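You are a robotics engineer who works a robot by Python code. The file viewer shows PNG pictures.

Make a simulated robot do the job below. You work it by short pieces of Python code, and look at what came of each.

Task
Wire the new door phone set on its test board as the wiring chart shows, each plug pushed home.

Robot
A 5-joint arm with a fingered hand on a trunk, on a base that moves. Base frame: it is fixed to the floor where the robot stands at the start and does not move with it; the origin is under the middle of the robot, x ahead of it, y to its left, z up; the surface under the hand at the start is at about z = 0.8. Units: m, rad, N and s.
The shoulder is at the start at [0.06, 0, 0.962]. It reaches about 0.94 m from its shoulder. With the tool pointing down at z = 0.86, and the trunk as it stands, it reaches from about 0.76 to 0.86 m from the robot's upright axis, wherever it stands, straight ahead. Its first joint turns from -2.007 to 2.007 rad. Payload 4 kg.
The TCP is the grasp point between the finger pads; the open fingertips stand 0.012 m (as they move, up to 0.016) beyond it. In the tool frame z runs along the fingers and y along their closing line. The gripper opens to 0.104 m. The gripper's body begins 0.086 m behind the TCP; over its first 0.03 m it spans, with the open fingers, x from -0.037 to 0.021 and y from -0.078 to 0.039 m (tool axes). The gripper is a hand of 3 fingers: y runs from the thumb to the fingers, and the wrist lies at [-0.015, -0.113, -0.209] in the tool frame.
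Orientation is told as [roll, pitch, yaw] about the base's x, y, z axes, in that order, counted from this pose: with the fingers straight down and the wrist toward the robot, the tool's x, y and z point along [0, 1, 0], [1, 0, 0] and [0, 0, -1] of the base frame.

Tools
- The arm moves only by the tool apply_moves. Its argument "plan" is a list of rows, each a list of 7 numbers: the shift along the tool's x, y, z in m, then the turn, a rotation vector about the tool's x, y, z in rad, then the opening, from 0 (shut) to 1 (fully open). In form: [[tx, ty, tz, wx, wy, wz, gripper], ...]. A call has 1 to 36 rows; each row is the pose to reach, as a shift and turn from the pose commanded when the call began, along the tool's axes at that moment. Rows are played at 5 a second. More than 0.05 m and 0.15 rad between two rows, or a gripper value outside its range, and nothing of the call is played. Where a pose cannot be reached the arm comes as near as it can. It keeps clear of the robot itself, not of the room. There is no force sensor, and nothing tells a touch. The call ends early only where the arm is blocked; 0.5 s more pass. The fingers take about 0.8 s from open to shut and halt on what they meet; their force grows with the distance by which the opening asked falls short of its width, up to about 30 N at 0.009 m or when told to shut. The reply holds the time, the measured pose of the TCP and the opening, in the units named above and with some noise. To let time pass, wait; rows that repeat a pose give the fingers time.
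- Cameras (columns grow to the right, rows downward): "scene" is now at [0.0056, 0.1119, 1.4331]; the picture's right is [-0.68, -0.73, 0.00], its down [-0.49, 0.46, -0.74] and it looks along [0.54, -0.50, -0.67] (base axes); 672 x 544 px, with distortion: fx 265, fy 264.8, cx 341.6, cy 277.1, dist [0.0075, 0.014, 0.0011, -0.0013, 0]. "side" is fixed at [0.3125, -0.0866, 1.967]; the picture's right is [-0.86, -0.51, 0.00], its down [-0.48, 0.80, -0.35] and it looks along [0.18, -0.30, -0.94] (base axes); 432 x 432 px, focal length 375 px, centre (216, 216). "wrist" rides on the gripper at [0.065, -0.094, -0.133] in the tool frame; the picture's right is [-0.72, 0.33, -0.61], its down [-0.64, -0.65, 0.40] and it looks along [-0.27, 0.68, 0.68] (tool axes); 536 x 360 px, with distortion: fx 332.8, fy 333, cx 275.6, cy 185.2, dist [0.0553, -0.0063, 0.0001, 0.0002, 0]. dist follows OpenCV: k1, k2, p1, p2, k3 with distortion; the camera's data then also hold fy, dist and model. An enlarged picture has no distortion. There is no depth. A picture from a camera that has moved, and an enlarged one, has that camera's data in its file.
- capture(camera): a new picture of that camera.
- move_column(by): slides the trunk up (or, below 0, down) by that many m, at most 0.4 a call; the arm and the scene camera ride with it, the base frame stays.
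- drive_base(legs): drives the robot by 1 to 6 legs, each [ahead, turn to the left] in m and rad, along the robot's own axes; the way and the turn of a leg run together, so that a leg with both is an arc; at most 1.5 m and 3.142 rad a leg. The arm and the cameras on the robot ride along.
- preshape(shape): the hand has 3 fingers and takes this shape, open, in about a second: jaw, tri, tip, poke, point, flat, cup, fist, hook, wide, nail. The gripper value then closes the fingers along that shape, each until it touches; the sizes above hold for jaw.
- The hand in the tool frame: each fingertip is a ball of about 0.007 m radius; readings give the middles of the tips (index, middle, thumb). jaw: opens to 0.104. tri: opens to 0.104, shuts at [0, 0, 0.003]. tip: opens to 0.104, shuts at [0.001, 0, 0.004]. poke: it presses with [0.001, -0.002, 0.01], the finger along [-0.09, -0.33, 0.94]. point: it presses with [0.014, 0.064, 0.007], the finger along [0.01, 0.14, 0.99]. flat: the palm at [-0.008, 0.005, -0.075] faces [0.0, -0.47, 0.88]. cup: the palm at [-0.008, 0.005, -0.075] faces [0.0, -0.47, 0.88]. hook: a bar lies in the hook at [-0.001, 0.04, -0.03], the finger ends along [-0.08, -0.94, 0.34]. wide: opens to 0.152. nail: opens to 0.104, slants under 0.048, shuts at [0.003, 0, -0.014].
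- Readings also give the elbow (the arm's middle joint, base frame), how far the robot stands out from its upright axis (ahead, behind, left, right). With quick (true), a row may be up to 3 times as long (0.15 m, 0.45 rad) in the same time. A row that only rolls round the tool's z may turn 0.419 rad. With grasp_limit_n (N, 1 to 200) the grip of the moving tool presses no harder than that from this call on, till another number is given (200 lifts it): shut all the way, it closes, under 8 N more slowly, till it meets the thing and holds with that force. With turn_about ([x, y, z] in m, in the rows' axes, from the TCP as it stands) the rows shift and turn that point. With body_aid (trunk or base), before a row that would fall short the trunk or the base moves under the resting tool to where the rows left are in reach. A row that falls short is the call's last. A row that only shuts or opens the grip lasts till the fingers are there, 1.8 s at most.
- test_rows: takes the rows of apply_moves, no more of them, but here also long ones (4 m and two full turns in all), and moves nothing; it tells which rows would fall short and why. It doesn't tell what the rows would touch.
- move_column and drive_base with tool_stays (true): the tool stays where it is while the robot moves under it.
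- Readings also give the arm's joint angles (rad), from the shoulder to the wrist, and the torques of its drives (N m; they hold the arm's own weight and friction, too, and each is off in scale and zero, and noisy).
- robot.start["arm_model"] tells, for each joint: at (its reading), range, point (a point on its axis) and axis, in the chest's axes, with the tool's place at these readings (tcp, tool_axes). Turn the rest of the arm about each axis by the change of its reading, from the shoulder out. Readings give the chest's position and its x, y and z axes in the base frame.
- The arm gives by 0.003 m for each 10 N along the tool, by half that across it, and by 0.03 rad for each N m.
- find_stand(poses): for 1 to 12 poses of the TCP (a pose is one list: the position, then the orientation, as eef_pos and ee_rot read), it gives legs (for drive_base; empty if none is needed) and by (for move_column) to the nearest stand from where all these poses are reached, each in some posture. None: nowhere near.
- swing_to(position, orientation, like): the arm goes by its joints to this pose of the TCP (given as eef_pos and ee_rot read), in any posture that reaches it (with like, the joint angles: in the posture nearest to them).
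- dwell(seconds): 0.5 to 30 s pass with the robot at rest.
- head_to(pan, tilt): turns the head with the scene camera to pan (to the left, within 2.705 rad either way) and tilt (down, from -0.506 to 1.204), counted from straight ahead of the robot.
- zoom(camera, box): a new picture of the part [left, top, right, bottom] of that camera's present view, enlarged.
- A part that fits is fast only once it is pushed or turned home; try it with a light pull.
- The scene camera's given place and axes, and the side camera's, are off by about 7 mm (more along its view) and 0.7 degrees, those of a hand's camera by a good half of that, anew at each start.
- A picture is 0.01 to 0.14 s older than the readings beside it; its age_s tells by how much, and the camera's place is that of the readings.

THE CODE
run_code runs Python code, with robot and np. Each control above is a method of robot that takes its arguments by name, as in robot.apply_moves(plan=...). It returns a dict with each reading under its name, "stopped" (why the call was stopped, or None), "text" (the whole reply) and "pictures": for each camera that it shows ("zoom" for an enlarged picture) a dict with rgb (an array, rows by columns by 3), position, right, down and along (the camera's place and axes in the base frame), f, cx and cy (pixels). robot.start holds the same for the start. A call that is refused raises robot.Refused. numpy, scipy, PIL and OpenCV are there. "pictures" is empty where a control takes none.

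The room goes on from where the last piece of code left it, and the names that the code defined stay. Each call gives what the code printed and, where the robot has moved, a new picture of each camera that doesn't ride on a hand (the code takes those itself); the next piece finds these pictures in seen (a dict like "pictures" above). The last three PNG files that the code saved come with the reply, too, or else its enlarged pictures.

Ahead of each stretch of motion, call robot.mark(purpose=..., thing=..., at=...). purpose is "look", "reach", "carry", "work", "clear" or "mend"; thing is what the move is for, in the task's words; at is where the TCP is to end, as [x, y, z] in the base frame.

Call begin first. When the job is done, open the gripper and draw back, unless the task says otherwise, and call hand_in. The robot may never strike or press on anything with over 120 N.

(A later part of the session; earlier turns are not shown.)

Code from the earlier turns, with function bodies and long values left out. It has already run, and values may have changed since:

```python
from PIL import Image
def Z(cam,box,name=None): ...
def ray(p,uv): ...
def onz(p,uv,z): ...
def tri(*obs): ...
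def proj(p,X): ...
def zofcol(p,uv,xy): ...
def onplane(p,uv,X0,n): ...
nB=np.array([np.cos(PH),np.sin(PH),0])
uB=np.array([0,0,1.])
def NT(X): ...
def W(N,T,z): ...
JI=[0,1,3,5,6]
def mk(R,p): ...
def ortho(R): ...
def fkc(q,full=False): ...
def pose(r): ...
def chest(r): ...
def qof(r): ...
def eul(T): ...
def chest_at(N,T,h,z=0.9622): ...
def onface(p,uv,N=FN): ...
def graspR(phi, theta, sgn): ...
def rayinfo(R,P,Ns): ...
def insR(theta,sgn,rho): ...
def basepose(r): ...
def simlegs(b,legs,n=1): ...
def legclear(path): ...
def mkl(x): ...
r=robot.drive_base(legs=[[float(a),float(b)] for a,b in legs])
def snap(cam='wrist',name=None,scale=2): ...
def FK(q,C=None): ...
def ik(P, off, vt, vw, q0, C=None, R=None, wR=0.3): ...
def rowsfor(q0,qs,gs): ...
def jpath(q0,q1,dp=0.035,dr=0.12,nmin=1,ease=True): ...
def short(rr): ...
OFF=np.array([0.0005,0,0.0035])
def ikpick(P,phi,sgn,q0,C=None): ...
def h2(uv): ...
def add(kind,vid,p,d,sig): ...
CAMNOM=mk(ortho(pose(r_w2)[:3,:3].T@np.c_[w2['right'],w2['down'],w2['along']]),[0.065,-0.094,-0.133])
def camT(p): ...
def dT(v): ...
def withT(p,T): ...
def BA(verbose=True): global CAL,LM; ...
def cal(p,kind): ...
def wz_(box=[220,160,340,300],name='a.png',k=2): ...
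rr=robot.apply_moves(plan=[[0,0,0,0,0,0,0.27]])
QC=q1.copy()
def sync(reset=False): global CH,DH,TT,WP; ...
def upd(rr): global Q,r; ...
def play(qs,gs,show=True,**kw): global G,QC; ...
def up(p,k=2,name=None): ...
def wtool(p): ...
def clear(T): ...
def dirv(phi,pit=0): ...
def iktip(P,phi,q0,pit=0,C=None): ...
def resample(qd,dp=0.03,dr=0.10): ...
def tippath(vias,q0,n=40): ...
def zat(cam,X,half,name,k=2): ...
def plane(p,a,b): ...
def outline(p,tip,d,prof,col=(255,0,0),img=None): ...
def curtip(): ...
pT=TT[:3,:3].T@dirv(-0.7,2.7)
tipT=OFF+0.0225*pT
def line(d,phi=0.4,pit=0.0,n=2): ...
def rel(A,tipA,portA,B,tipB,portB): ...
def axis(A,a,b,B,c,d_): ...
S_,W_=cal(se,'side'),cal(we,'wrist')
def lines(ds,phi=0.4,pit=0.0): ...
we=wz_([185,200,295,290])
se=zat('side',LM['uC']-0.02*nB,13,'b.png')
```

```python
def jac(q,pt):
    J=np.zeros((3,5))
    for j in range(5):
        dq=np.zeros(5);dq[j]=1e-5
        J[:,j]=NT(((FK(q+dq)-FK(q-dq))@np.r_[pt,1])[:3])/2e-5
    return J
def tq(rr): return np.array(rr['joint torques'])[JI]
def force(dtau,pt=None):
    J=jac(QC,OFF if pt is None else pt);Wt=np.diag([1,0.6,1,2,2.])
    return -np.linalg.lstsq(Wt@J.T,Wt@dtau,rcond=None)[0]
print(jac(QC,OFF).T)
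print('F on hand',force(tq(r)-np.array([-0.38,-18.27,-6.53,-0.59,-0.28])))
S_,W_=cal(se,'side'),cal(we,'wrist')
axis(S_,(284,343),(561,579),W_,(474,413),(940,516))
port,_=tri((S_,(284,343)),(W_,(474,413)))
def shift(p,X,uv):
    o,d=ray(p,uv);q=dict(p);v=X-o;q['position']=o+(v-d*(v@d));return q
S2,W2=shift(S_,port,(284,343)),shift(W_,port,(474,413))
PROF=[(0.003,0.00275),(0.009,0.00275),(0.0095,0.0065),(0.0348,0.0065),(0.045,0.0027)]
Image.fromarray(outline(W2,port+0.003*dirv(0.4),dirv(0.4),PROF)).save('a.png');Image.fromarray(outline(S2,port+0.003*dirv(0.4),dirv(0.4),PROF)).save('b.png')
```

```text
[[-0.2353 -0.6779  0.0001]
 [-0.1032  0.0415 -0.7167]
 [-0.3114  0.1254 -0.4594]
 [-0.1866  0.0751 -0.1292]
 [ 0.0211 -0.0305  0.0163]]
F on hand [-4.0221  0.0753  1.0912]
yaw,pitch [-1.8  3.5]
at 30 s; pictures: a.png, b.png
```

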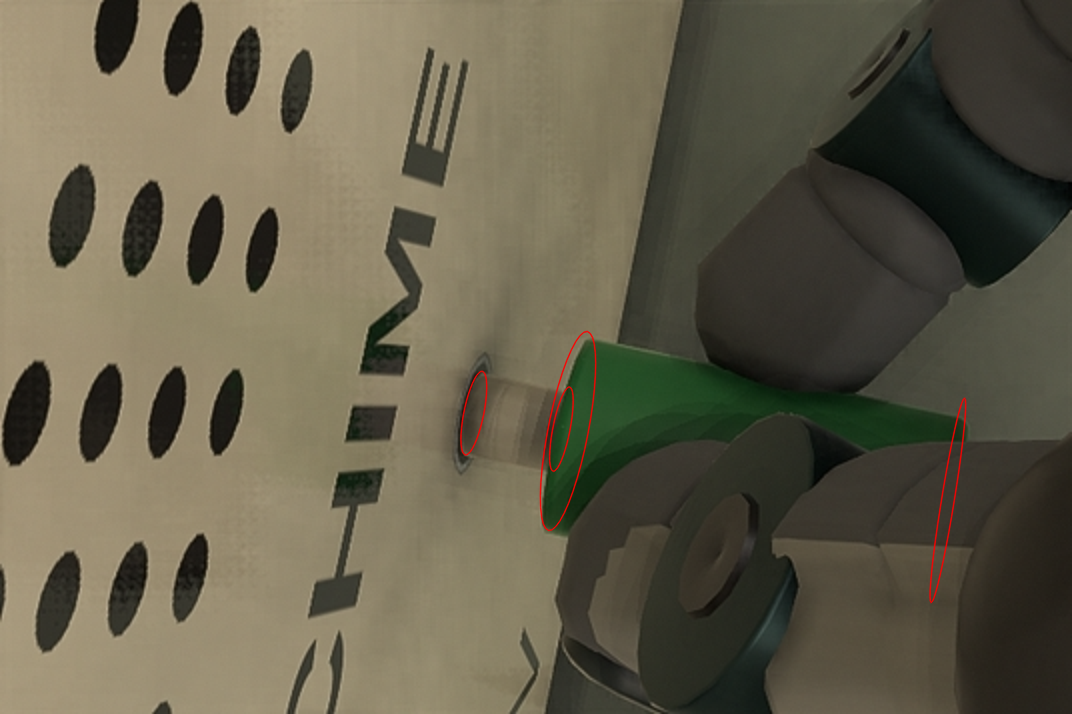

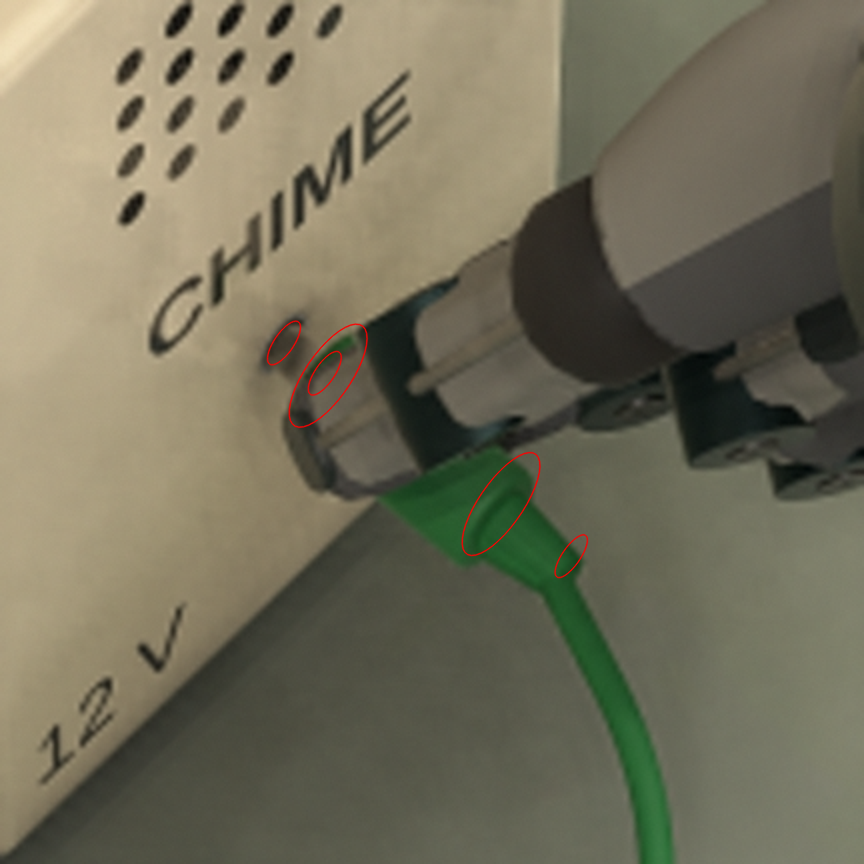

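```python
TQ0=np.array([-0.38,-18.27,-6.53,-0.59,-0.28])
play(lines([(0.0003,0.0002,-0.0008),(0.0013,0.0002,-0.001),(0.0025,0.0002,-0.001)]),0.0,grasp_limit_n=16)
print(sync(),force(tq(r)-TQ0))
we=wz_([185,200,295,290])
se=zat('side',LM['uC']-0.02*nB,13,'b.png')
```

```text
t 31.1 stopped None NT [ 0.8404 -0.6351  0.8532] w 0.0021 tips [[0.0008, 0.0108, 0.0032], [-0.0093, -0.0035, -0.0478], [-0.0001, -0.0049, 0.003]] q [1.681 0.75  1.309 0.586 1.705] tq [ -0.27 -18.43  -6.39  -0.58  -0.21] chest z 0.9618 
 q err [ 0.0004 -0.002   0.0022 -0.0115 -0.    ]
([[0.0027, 0.0024, 0.0013], [0.0006, 0.0012, 0.0014]], array([-0.0032, -0.0085, -0.0002])) [ 0.2978  0.0709 -0.104 ]
at 31 s; pictures: scene, side, a.png, b.png
```

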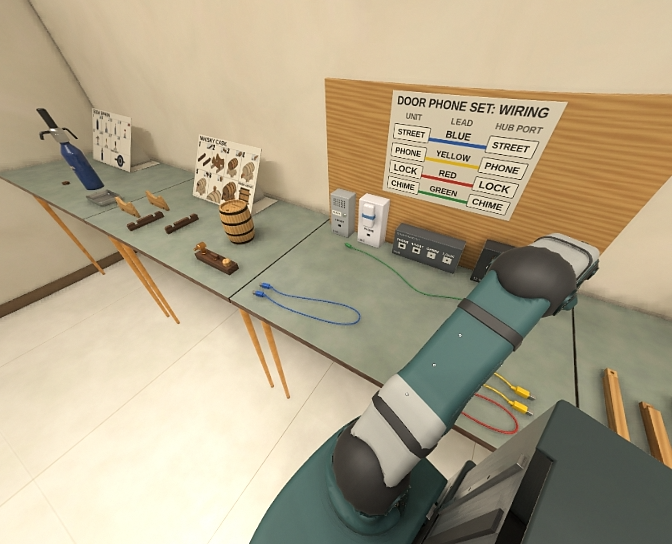

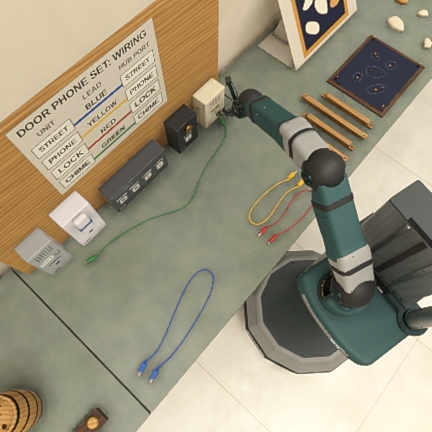

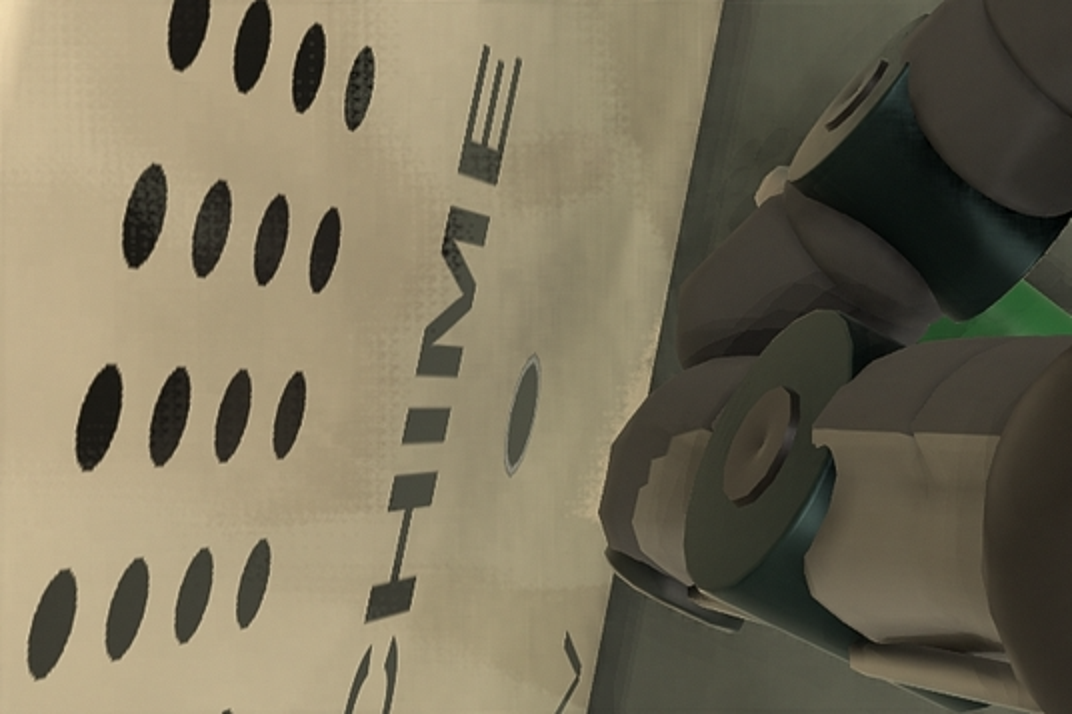

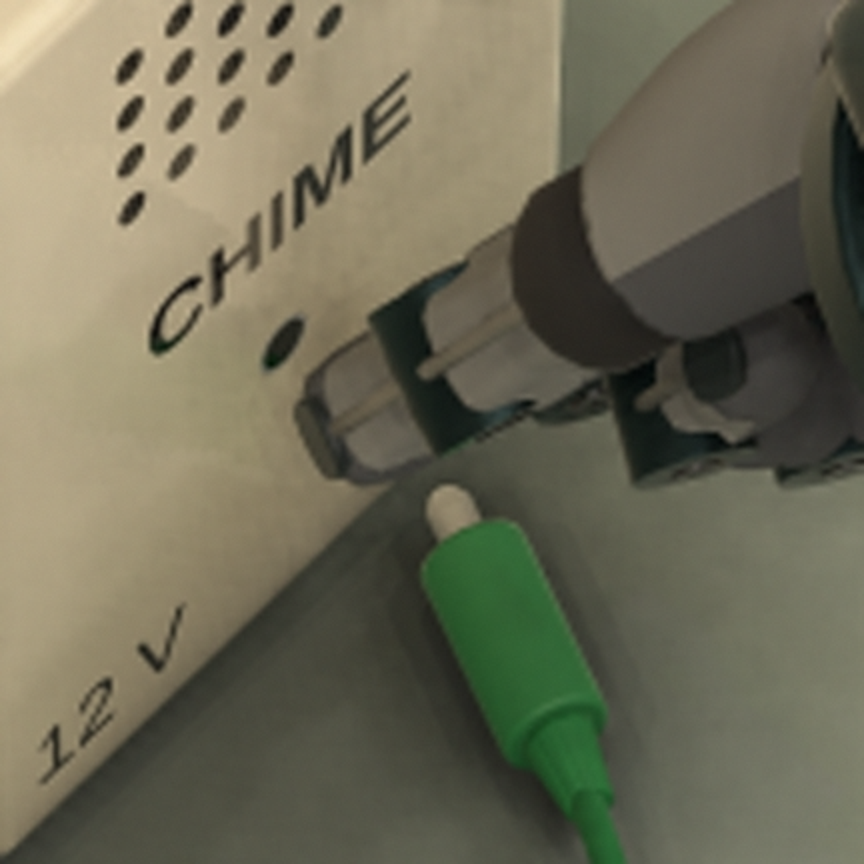

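```python
sg1=up(Z('side',[78,238,118,278]),2,'a.png')
cg1=Z('scene',[338,236,366,258],'b.png')
wn=wz_([225,235,285,285],'c.png')
```

```text
at 31 s; pictures: a.png, b.png, c.png
```

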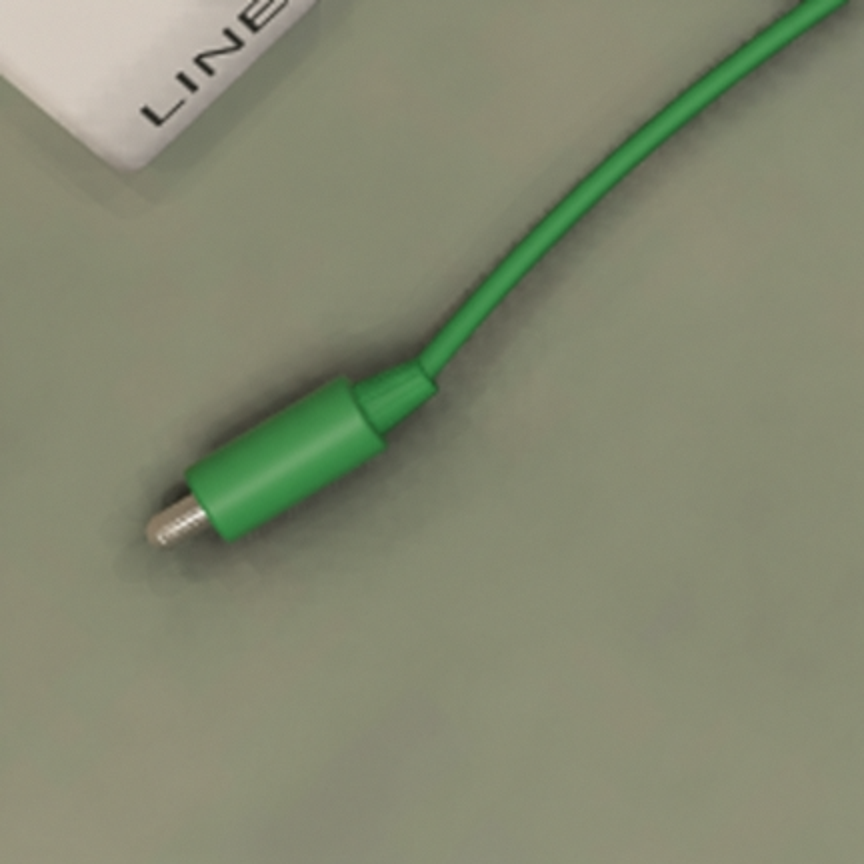

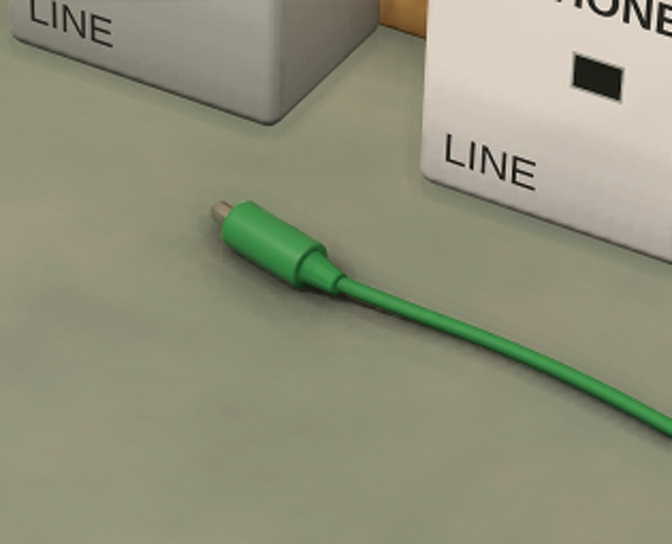

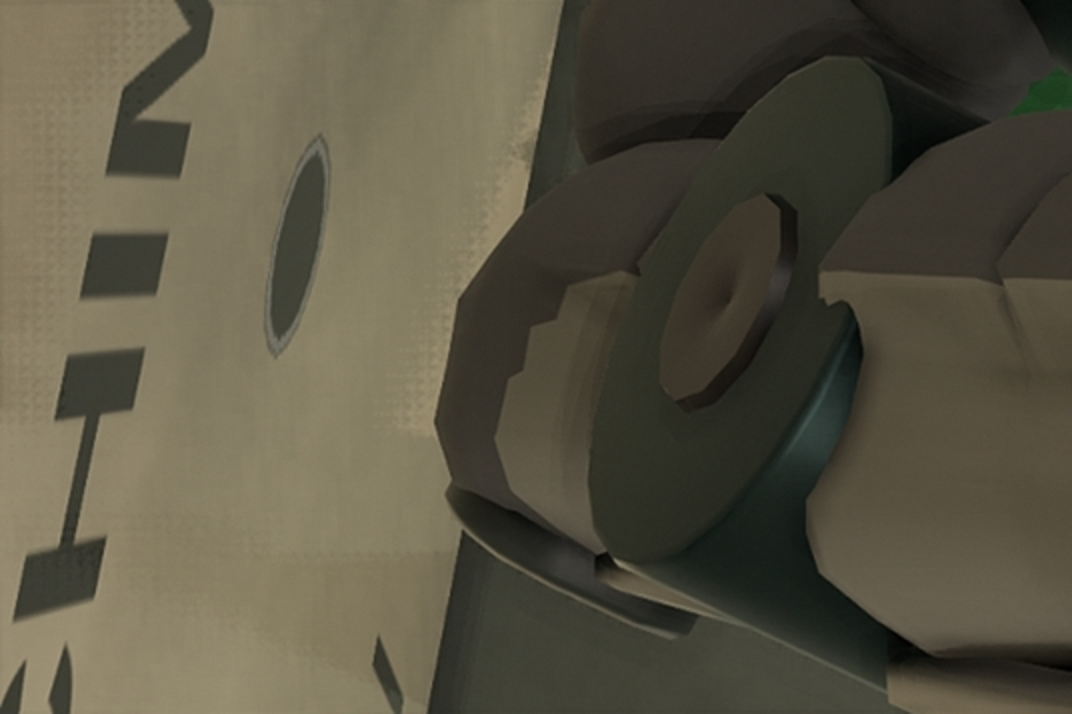

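```python
def lying(p,tipuv,reluv,z=0.808):
    a=NT(onz(p,tipuv,z));b=NT(onz(p,reluv,z));ph=np.degrees(np.arctan2(*(a-b)[1::-1]));print('tip',a,'rel',b,'phi',round(ph,1),'len',np.linalg.norm(a-b).round(4));return a,ph
g1t,g1ph=lying(cal(sg1,'side'),(148,535),(430,374))
lying(cal(cg1,'scene'),(213,208),(339,286))
g2t,g2ph=lying(cal(se,'side'),(444,487),(593,808))
for ph in (g1ph,g1ph+5,g1ph+10,g1ph+20):
  for s_ in (0.022,0.041):
    q,th,e=ikpick(W(*g1t)-s_*dirv(g1ph)+[0,0,0.002],ph,1,np.array([0.65,0.9,1.3,0,1.0]));print(round(ph,1),s_,q,round(th,1),e,clear(FK(q)))
```

```text
tip [0.8128 0.041  0.808 ] rel [ 0.8003 -0.0026  0.808 ] phi 73.9 len 0.0453
tip [0.8152 0.0425 0.808 ] rel [ 0.8028 -0.0018  0.808 ] phi 74.4 len 0.046
tip [ 0.8566 -0.6512  0.808 ] rel [ 0.8155 -0.6302  0.808 ] phi -27.0 len 0.0461
73.9 0.022 [ 0.7757  0.8688  1.4857 -0.2633  1.124 ] 51.5 8.432698983540377e-11 (np.float64(-0.0001), 1, np.float64(0.0065), 4)
73.9 0.041 [ 0.7931  0.8316  1.5343 -0.2448  1.0899] 49.1 3.015265814809709e-10 (np.float64(-0.0001), 1, np.float64(0.0102), 4)
78.9 0.022 [ 0.7747  0.8657  1.389  -0.0391  0.9679] 41.2 1.1546319456101628e-13 (np.float64(-0.0002), 1, np.float64(-0.0027), 4)
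78.9 0.041 [ 0.7918  0.8302  1.4432 -0.0385  0.9397] 39.5 1.5475398740250057e-11 (np.float64(-0.0002), 1, np.float64(0.0022), 4)
83.9 0.022 [0.7727 0.8806 1.2987 0.1197 0.8335] 33.5 7.771561172376096e-15 (np.float64(-0.0002), 1, np.float64(-0.0084), 4)
83.9 0.041 [0.7897 0.8437 1.3595 0.1093 0.8082] 32.2 1.0125138727438553e-13 (np.float64(-0.0002), 1, np.float64(-0.0033), 4)
93.9 0.022 [0.7671 0.9252 1.144  0.3342 0.5944] 22.1 7.60524097494544e-11 (np.float64(-0.0003), 1, np.float64(-0.014), 5)
93.9 0.041 [0.7838 0.8829 1.2189 0.3089 0.5719] 21.2 1.554312234475219e-14 (np.float64(-0.0003), 1, np.float64(-0.0104), 5)
at 31 s; pictures: none, as the robot has not moved
```

```python
robot.mark(purpose='reach',thing='other green lead plug',at=list(W(0.805,0.015,0.81)))
qd,em=tippath([(0.80,-0.61,0.87,2),(0.74,-0.42,0.90,20),(0.735,-0.15,0.89,55),(0.765,0.03,0.86,74)],QC)
qs=resample(qd,0.042,0.13);print(em,len(qs),min(clear(FK(q))[2] for q in qs),clear(FK(qs[-1])))
play(qs,list(np.linspace(0.05,0.3,len(qs))))
rr=robot.preshape(shape='nail');upd(rr);print(short(rr))
play([QC],0.22)
print(sync(True))
wn=wz_([200,160,380,320],'a.png')
sn=zat('side',TT[:3,3]-0.015*TT[:3,2],20,'b.png')
```

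```text
8.69695260124628e-09 18 0.0278 (np.float64(0.0462), 0, np.float64(0.0345), 4)
Traceback (most recent call last):
  File "code35", line 5, in <module>
    play(qs,list(np.linspace(0.05,0.3,len(qs))))
    ~~~~^^^^^^^^^^^^^^^^^^^^^^^^^^^^^^^^^^^^^^^^
  File "code20", line 20, in play
    rr=robot.apply_moves(plan=rowsfor(QC,qs,gs),**kw);upd(rr);G=gs[-1]
Refused: row 9 steps farther than a row can; nothing moved
at 31 s; pictures: scene, side
```

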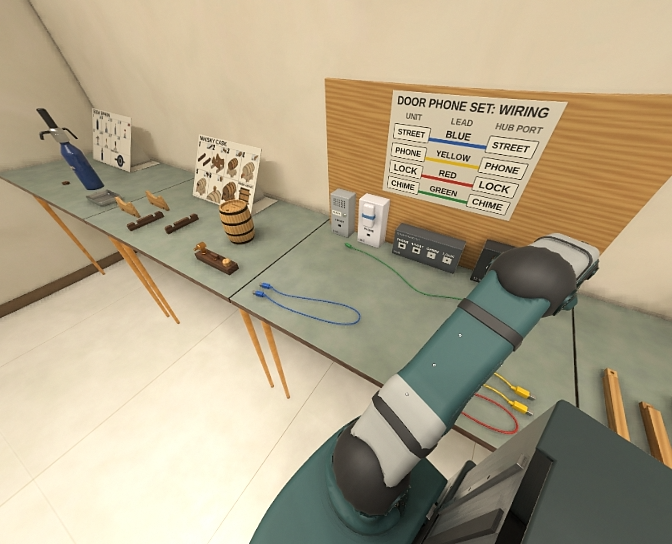

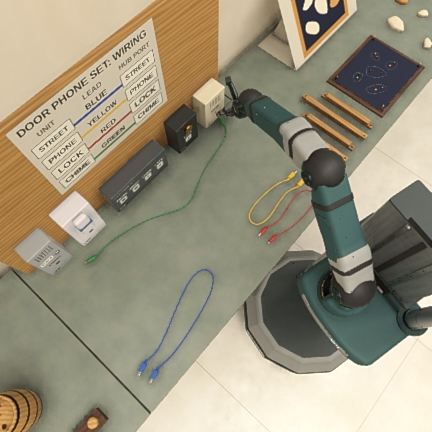

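```python
qs=resample(qd,0.038,0.115)
play(qs,list(np.linspace(0.05,0.3,len(qs))))
rr=robot.preshape(shape='nail');upd(rr);print(short(rr))
play([QC],0.22)
print(sync(True))
wn=wz_([200,160,380,320],'a.png')
sn=zat('side',TT[:3,3]-0.015*TT[:3,2],20,'b.png')
```

```text
t 35.7 stopped None NT [0.7577 0.0045 0.8614] w 0.0331 tips [[0.0005, 0.0235, 0.0037], [-0.0089, -0.004, -0.0473], [-0.0004, -0.0245, 0.0035]] q [0.757 0.712 1.384 0.417 1.278] tq [ -0.18 -17.76  -6.09  -0.64  -0.21] chest z 0.9618 
 q err [ 0.001  -0.0027  0.003   0.0009 -0.0057]
t 36.6 stopped None NT [0.7575 0.0044 0.8614] w 0.098 tips [[0.0004, 0.0586, 0.0024], [-0.0089, -0.004, -0.0473], [-0.0001, -0.0596, 0.0023]] q [0.757 0.71  1.388 0.414 1.279] tq [ -0.04 -17.64  -6.31  -0.64  -0.27] chest z 0.9618
t 39.1 stopped None NT [0.7575 0.0044 0.8613] w 0.0228 tips [[0.0018, 0.0179, -0.0141], [-0.0088, -0.0042, -0.047], [0.0022, -0.0188, -0.0148]] q [0.757 0.71  1.388 0.414 1.279] tq [ -0.33 -17.5   -6.19  -0.67  -0.21] chest z 0.9618 
 q err [ 0.001  -0.0047  0.007  -0.0021 -0.0047]
([[-0.0006, 0.0002, -0.0003], [0.0001, 0.0005, 0.0007]], array([ 0.0005, -0.0008,  0.0005]))
at 39 s; pictures: scene, side, a.png, b.png
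```

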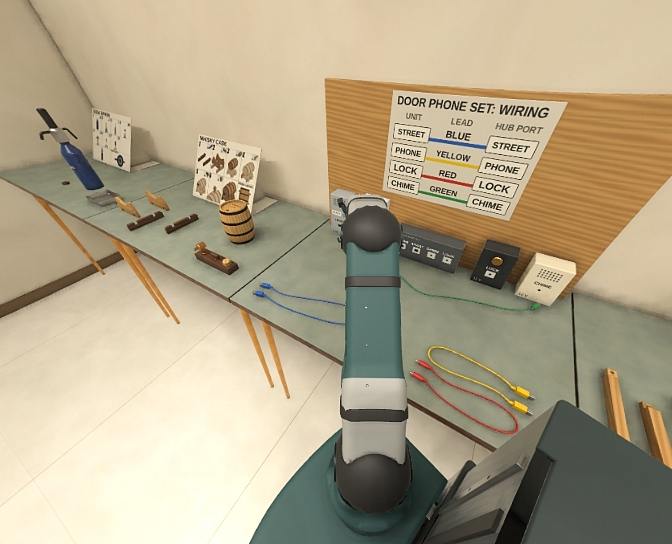

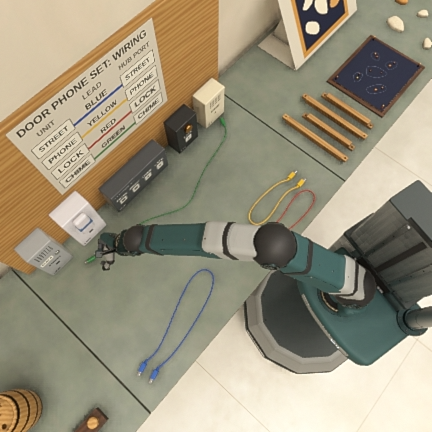

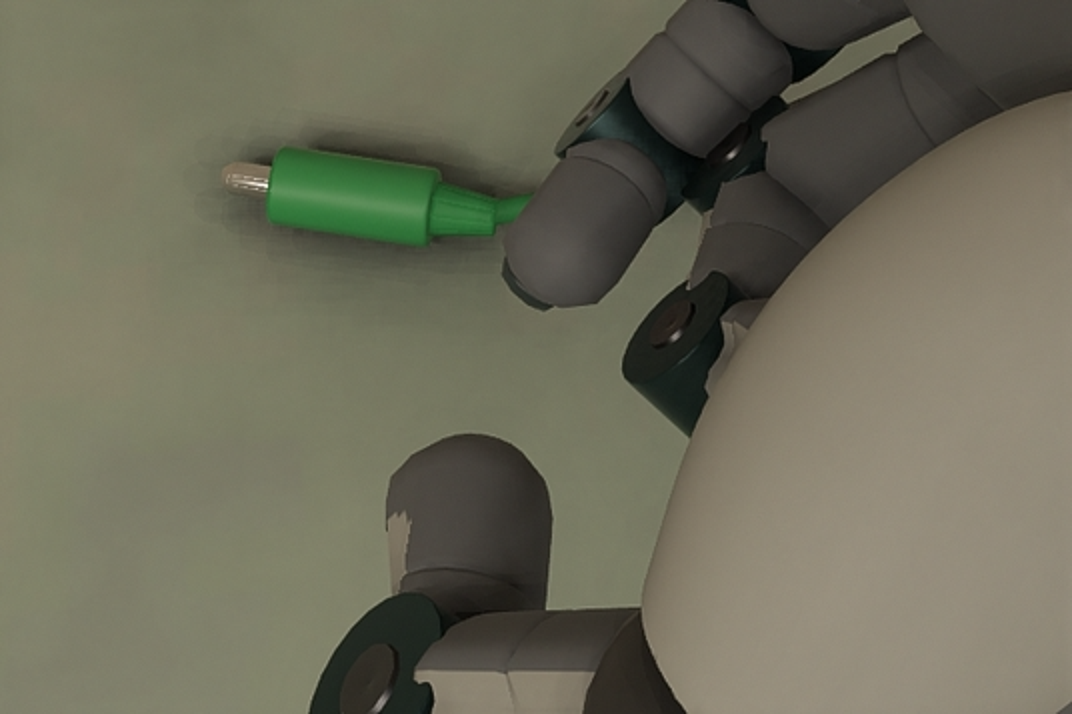

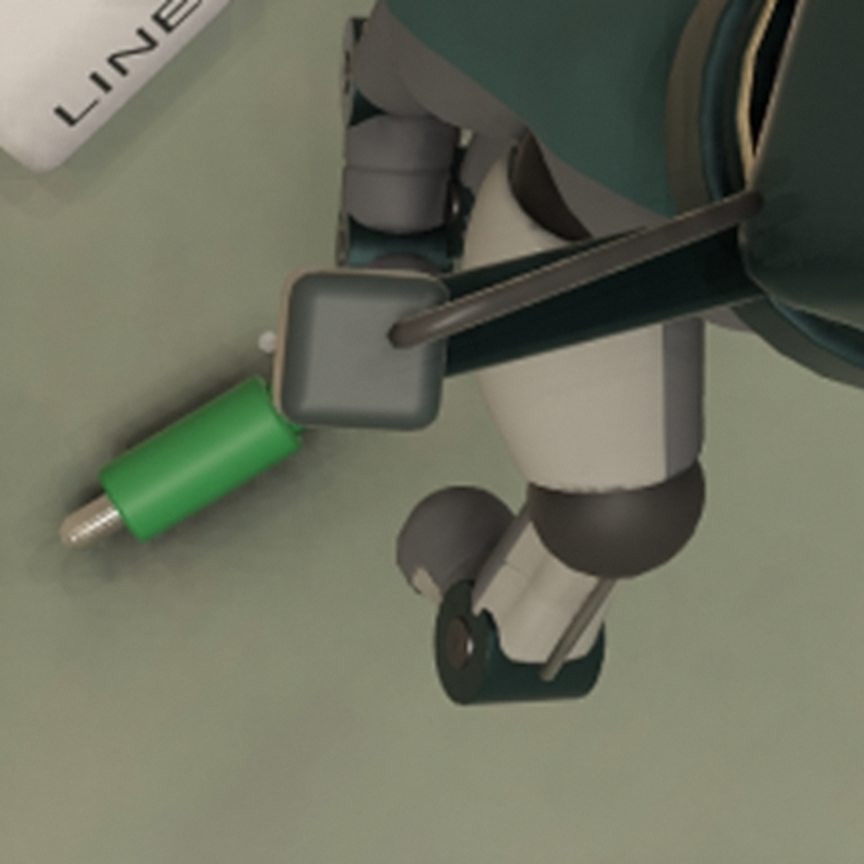

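```python
lying(cal(wn,'wrist'),(222,176),(496,216))
rr=robot.preshape(shape='tip');upd(rr)
OFF=np.array([0.0003,0,0.004])
g1t,g1ph=lying(cal(wn,'wrist'),(222,176),(496,216))
Pg=W(*g1t)-0.0245*dirv(g1ph)
qg,th,e=ikpick(np.r_[Pg[:2],0.8075],74.5,1,QC);qp,_,_=ikpick(np.r_[Pg[:2],0.8235],74.5,1,QC);print(th,clear(FK(qg)),clear(FK(qp)))
qs=jpath(QC,qp,dp=0.012,dr=0.06);print(len(qs),[clear(FK(q))[2] for q in qs])
```

```text
tip [0.8136 0.0409 0.808 ] rel [ 0.8019 -0.0028  0.808 ] phi 75.0 len 0.0452
tip [0.8136 0.0409 0.808 ] rel [ 0.8019 -0.0028  0.808 ] phi 75.0 len 0.0452
49.71162879880675 (np.float64(-0.0021), 1, np.float64(0.0051), 4) (np.float64(0.0139), 1, np.float64(0.0036), 4)
10 [np.float64(0.0326), np.float64(0.0284), np.float64(0.0237), np.float64(0.019), np.float64(0.0146), np.float64(0.0109), np.float64(0.008), np.float64(0.0059), np.float64(0.0045), np.float64(0.0036)]
at 40 s; pictures: scene, side
```

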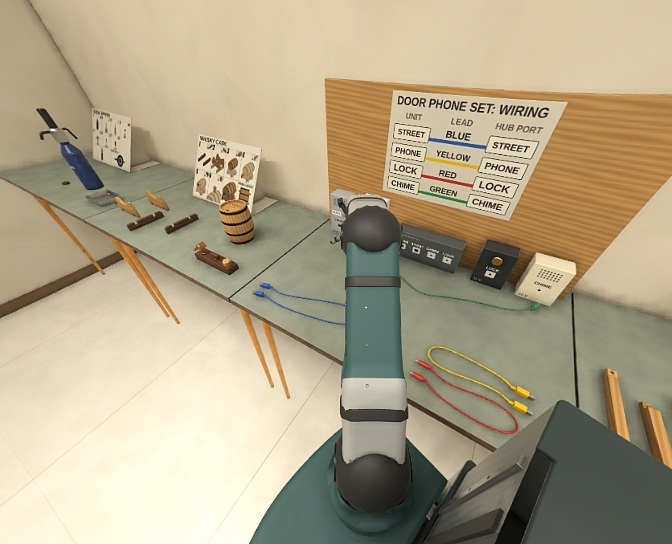

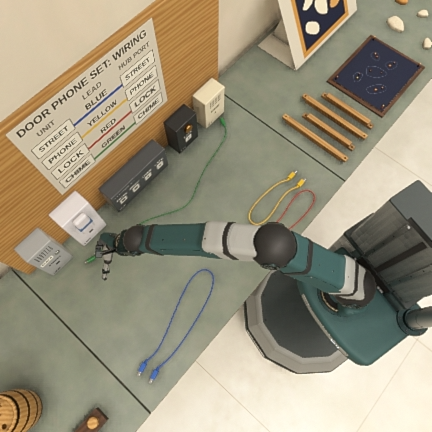

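```python
gs=[0.6,0.3]+[0.22]*(len(qs)-2)
play(qs,gs,grasp_limit_n=200)
print(sync(),NT((TT@np.r_[OFF,1])[:3]))
wa=wz_([215,195,335,295])
sa=zat('side',TT[:3,3]-0.03*TT[:3,2],26,'b.png')
def toolrel(p,tipuv,reluv,z):
    # where the lying plug is, seen from the pinch point (mm): along plug, across (left), and its azimuth
    a=onz(cal(p,'wrist'),tipuv,z);b=onz(cal(p,'wrist'),reluv,z);d=(a-b)/np.linalg.norm(a-b)
    Tc=camT(p)@np.linalg.inv(CAMNOM);o=(Tc@np.r_[OFF,1])[:3];v=NT(d)
    print('tip from pinch: along',round(1000*(a-o)@d,1),'left',round(1000*(a-o)@np.cross(uB,d),1),'pinch height',round(o[2],4),'phi',round(np.degrees(np.arctan2(v[1],v[0])),1),'len',np.linalg.norm(a-b).round(4))
    return a-o,d
```

```text
t 42.7 stopped None NT [0.8069 0.015  0.8261] w 0.0211 tips [[-0.0002, 0.018, 0.0043], [-0.0089, -0.0036, -0.0473], [-0.0004, -0.0188, 0.0028]] q [ 0.78   0.838  1.475 -0.204  1.096] tq [ -0.67 -19.44  -5.57  -0.8   -0.33] chest z 0.9618 
 q err [ 0.0016 -0.0013  0.0043 -0.0073 -0.0031]
([[-0.0007, 0.0015, -0.0008], [0.0004, 0.0011, 0.0005]], array([ 0.002 , -0.0021,  0.0006])) [0.8072 0.0177 0.8233]
at 43 s; pictures: scene, side, a.png, b.png
```

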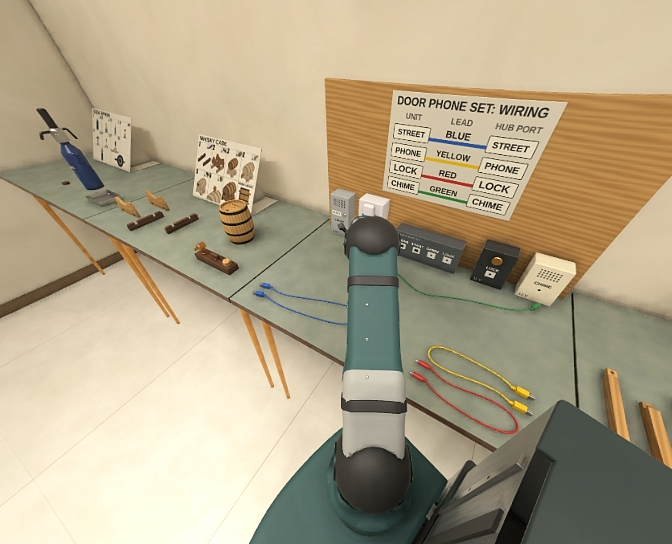

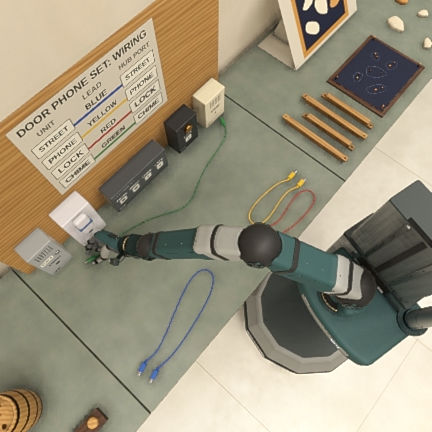

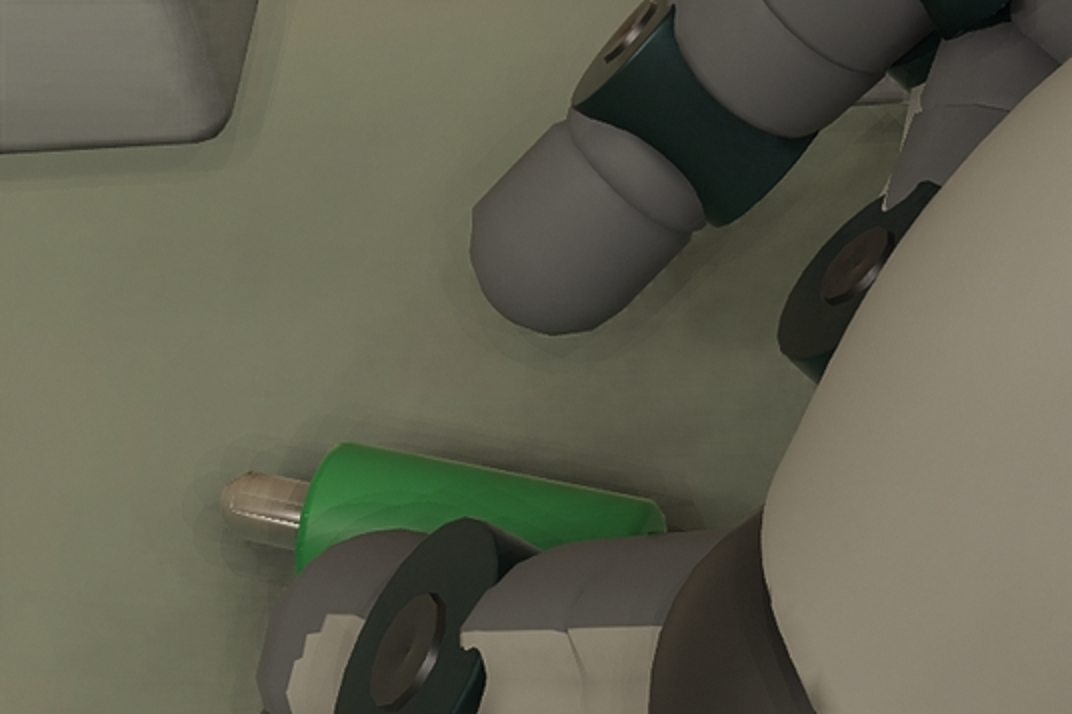

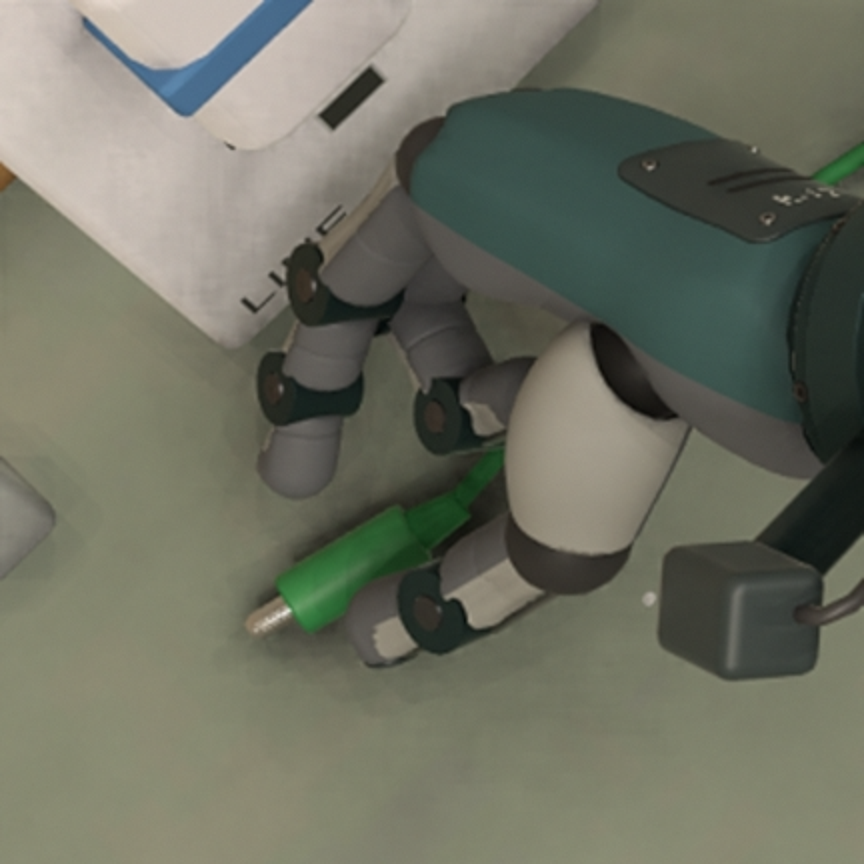

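```python
v,d=toolrel(wa,(222,502),(660,586),0.808)
def pinchP(): return (FK(QC)@np.r_[OFF,1])[:3]
Pg=pinchP()+v-0.0245*d;Pg[2]=0.8072;print(NT(Pg))
qg,th,e=ikpick(Pg,74.5,1,QC)
TQ0=tq(r)
play(jpath(QC,qg,dp=0.006),0.22)
print(force(tq(r)-TQ0))
wb=wz_([215,195,335,295])
```

```text
tip from pinch: along 23.2 left 1.3 pinch height 0.8225 phi 75.6 len 0.0362
[0.8056 0.0167 0.8072]
t 43.7 stopped None NT [0.806  0.0128 0.8118] w 0.0219 tips [[-0.0002, 0.018, 0.0043], [-0.0089, -0.0036, -0.0473], [0.0005, -0.0194, 0.0028]] q [ 0.78   0.862  1.478 -0.23   1.096] tq [ -0.98 -16.63  -4.19  -0.57  -0.24] chest z 0.9619 
 q err [ 0.0016 -0.0027  0.0011 -0.0016 -0.003 ]
[-2.0642 -1.8209  4.0197]
at 44 s; pictures: scene, side, a.png
```

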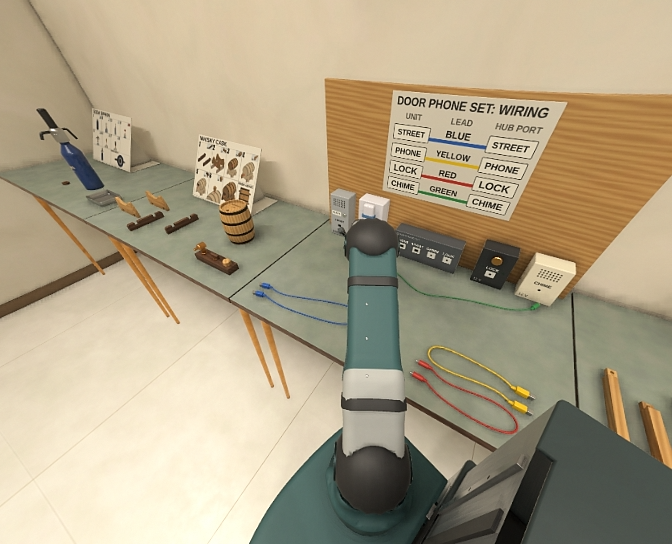

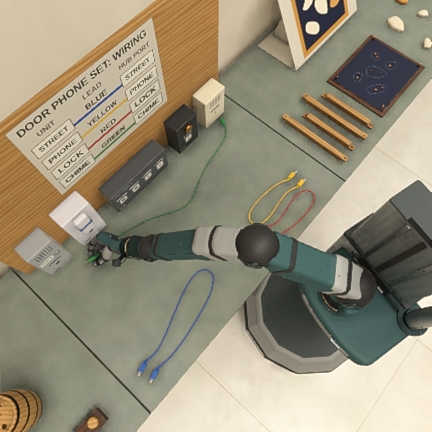

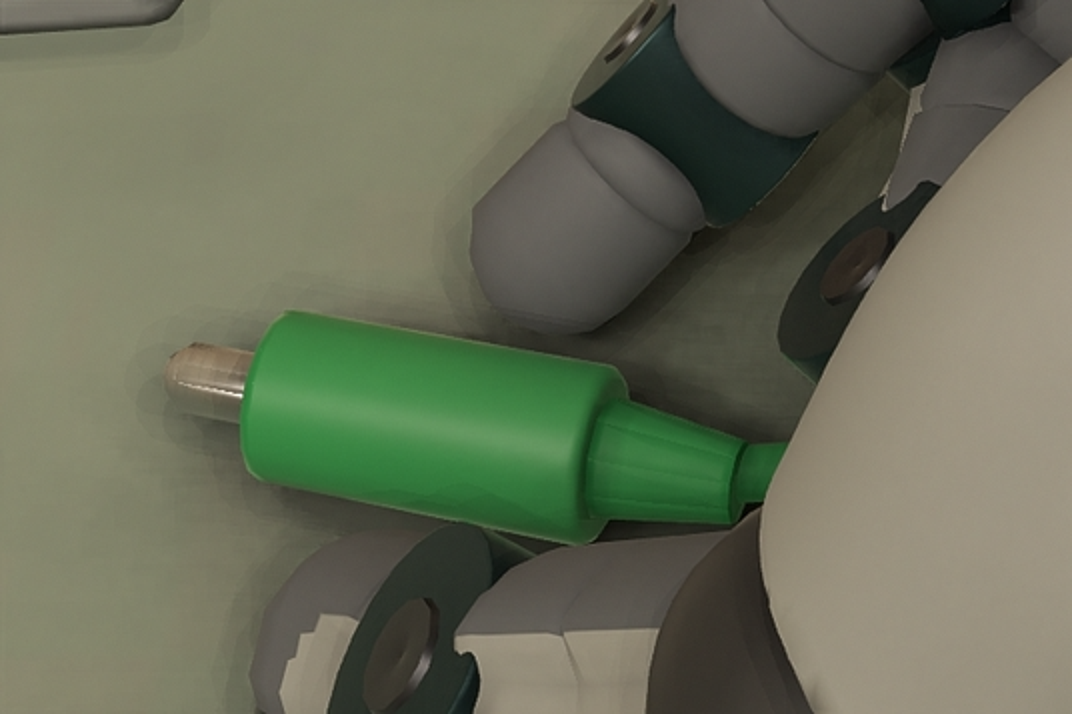

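```python
def ikpick(P,phi,sgn,q0,C=None,tilt=0.0):
    s=np.cross(uB,dirv(phi)); yv=-sgn*s*np.cos(tilt)-uB*np.sin(tilt)
    q,e=ik(P,OFF,np.array([0,1.,0]),yv,q0,C)
    T=FK(q,C); th=np.degrees(np.arctan2(T[:3,2]@dirv(phi),-T[2,2]))
    return q,th,np.abs(e).max()
qg2,th,e=ikpick(Pg-[0,0,0.0007],74.5,1,QC,tilt=0.03);print(th,clear(FK(qg2)))
play([qg2,qg2,qg2,qg2,qg2,qg2],[0.2,0,0,0,0,0],grasp_limit_n=8)
print(force(tq(r)-TQ0))
wb=wz_([215,195,335,295])
sa=zat('side',pinchP(),15,'b.png')
```

```text
47.92289591792848 (np.float64(-0.0028), 0, np.float64(0.0046), 4)
t 45.4 stopped None NT [0.805  0.0122 0.8114] w 0.0074 tips [[0.0022, 0.0097, 0.0043], [-0.009, -0.0036, -0.0533], [0.0013, -0.0118, 0.0032]] q [ 0.78   0.859  1.457 -0.164  1.096] tq [ -1.37 -16.9   -4.61  -0.32  -0.35] chest z 0.9618 
 q err [ 0.0016 -0.0046  0.0062 -0.0063 -0.0022]
[-1.525  -2.0748  3.8057]
at 45 s; pictures: scene, side, a.png, b.png
```

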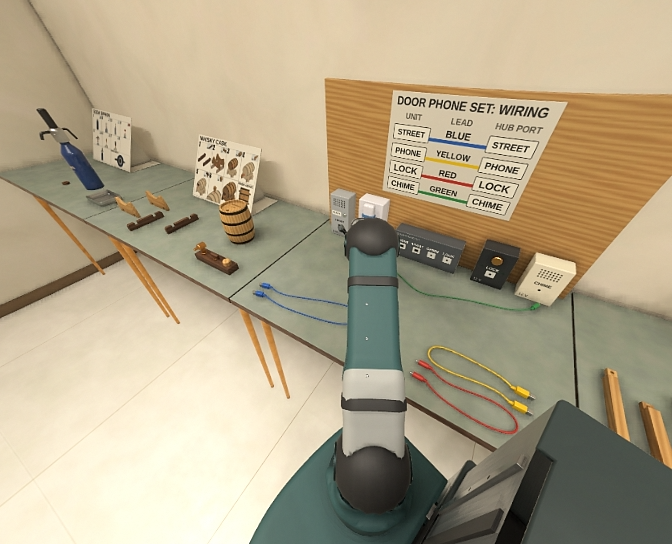

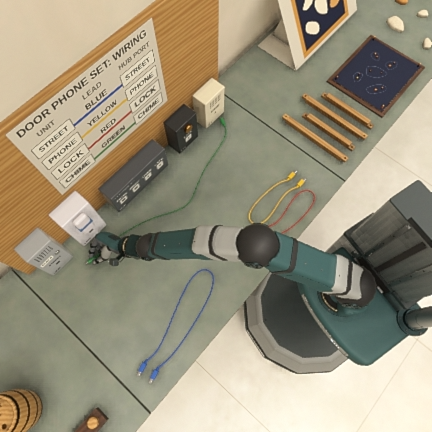

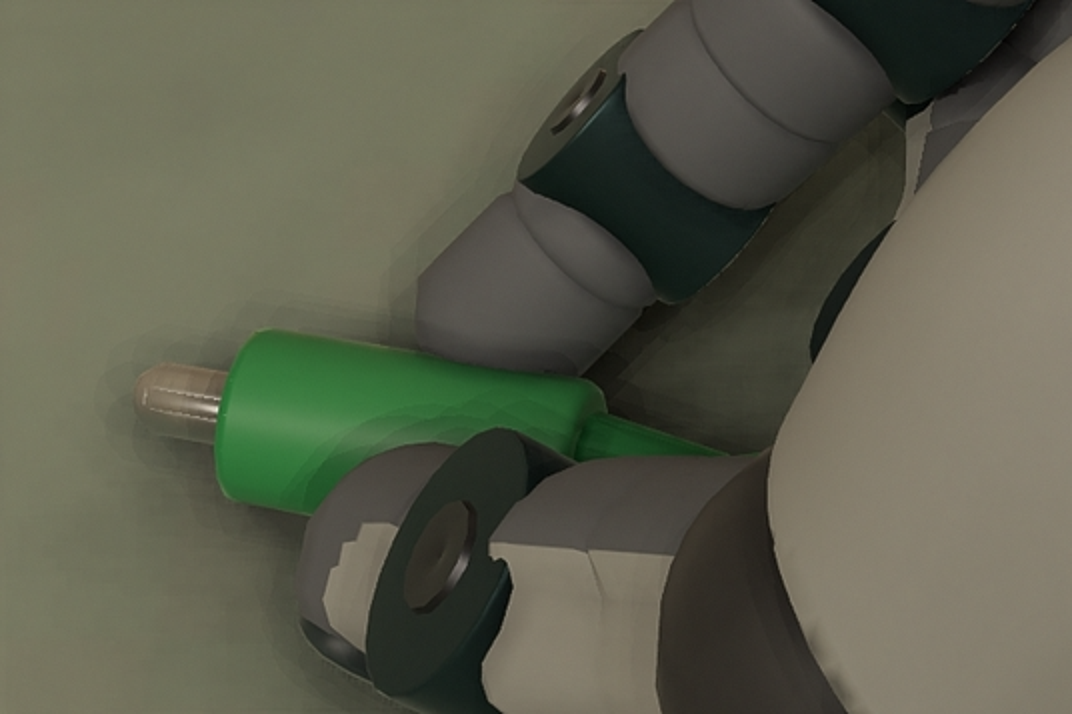

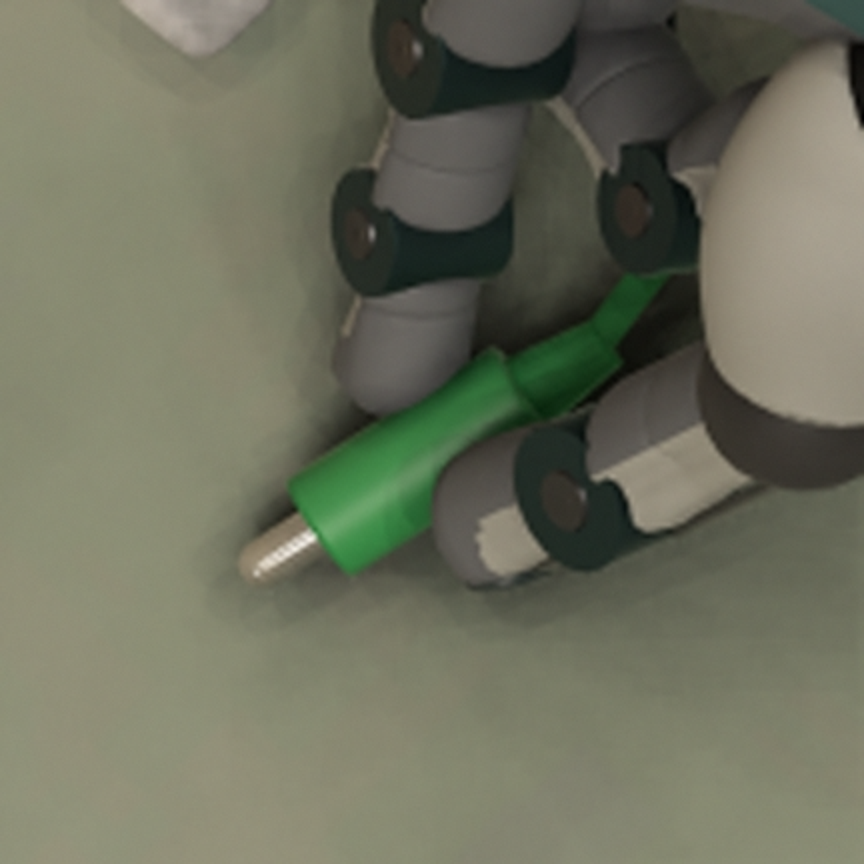

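```python
_,ph=lying(cal(sa,'side'),(241,570),(605,345))
v,d=toolrel(wb,(136,395),(598,472),0.808)
Tc=camT(wb)@np.linalg.inv(CAMNOM)
pT=Tc[:3,:3].T@dirv(ph);tipT=OFF+Tc[:3,:3].T@v;print(pT,tipT,v)
hC=NT(LM['hC'])
robot.mark(purpose='carry',thing='green lead plug to hub CHIME port',at=list(LM['hC']-0.04*nB))
P,ph0,pi0=curtip();P=NT(P)
qd,em=tippath([(P[0]-0.002,P[1],P[2]+0.02,ph0,0),(P[0]-0.035,P[1]-0.04,0.865,66,0),(0.755,-0.16,0.885,35,0),(0.785,-0.28,0.865,5,0),(hC[0]-0.015,hC[1],hC[2],0.4,0)],QC,60)
qs=resample(qd,0.026,0.09);print(em,len(qs))
print([clear(FK(q))[2] for q in qs],[round(FK(q)[2,3],3) for q in qs])
qh,e=iktip(W(hC[0]+0.009,hC[1],hC[2]),0.4,qs[-1]);print(qh,e,clear(FK(qh)),[NT(v) for v in FK(qh)[:3,:3].T])
```

```text
tip [0.8092 0.0421 0.808 ] rel [ 0.7984 -0.0013  0.808 ] phi 76.1 len 0.0447
tip from pinch: along 25.5 left 2.6 pinch height 0.8078 phi 77.4 len 0.0359
[ 0.6677 -0.0292  0.7439] [ 0.0173 -0.0039  0.0228] [0.0077 0.0244 0.0002]
2.275157312547904e-10 22
[np.float64(0.004), np.float64(0.0077), np.float64(0.0118), np.float64(0.0207), np.float64(0.0308), np.float64(0.0401), np.float64(0.0516), np.float64(0.0662), np.float64(0.0804), np.float64(0.0964), np.float64(0.1045), np.float64(0.1092), np.float64(0.1108), np.float64(0.1106), np.float64(0.1088), np.float64(0.1058), np.float64(0.1012), np.float64(0.0941), np.float64(0.0777), np.float64(0.0594), np.float64(0.0436), np.float64(0.0311)] [np.float64(0.822), np.float64(0.837), np.float64(0.847), np.float64(0.854), np.float64(0.861), np.float64(0.867), np.float64(0.872), np.float64(0.876), np.float64(0.88), np.float64(0.883), np.float64(0.884), np.float64(0.885), np.float64(0.884), np.float64(0.882), np.float64(0.878), np.float64(0.875), np.float64(0.871), np.float64(0.866), np.float64(0.86), np.float64(0.857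), np.float64(0.854), np.float64(0.852)]
[1.1726 0.601  1.6628 0.2581 2.3319] 1.9622954287099273e-12 (np.float64(0.0262), 6, np.float64(0.0071), 1) [array([ 0.672 , -0.6097,  0.4204]), array([-0.0251, -0.5861, -0.8098]), array([ 0.7402,  0.5336, -0.4092])]
at 45 s; pictures: none, as the robot has not moved
```

```python
qs=[QC+(qs[0]-QC)*a for a in (0.25,0.55)]+qs
play(qs,0.0)
print(sync(True),NT((TT@np.r_[tipT,1])[:3]))
we=wz_([170,180,320,300])
se=zat('side',LM['hC']-0.025*nB,15,'b.png')
ce=zat('scene',LM['hC']-0.025*nB,20,'c.png',1)
```

```text
t 50.7 stopped None NT [ 0.8163 -0.2993  0.8521] w 0.0065 tips [[0.0006, 0.0098, 0.005], [-0.0084, -0.0037, -0.0549], [0.0009, -0.0138, 0.0035]] q [1.171 0.545 1.761 0.211 2.335] tq [ -0.69 -15.14  -5.41  -0.66  -0.29] chest z 0.9618 
 q err [ 0.0033  0.0013 -0.0017 -0.004  -0.0029]
([[0.0014, 0.0014, 0.0024], [0.0004, -0.0007, 0.0005]], array([ 0.0005, -0.0049, -0.0007])) [ 0.8451 -0.2942  0.8542]
at 51 s; pictures: scene, side, a.png, b.png, c.png
```

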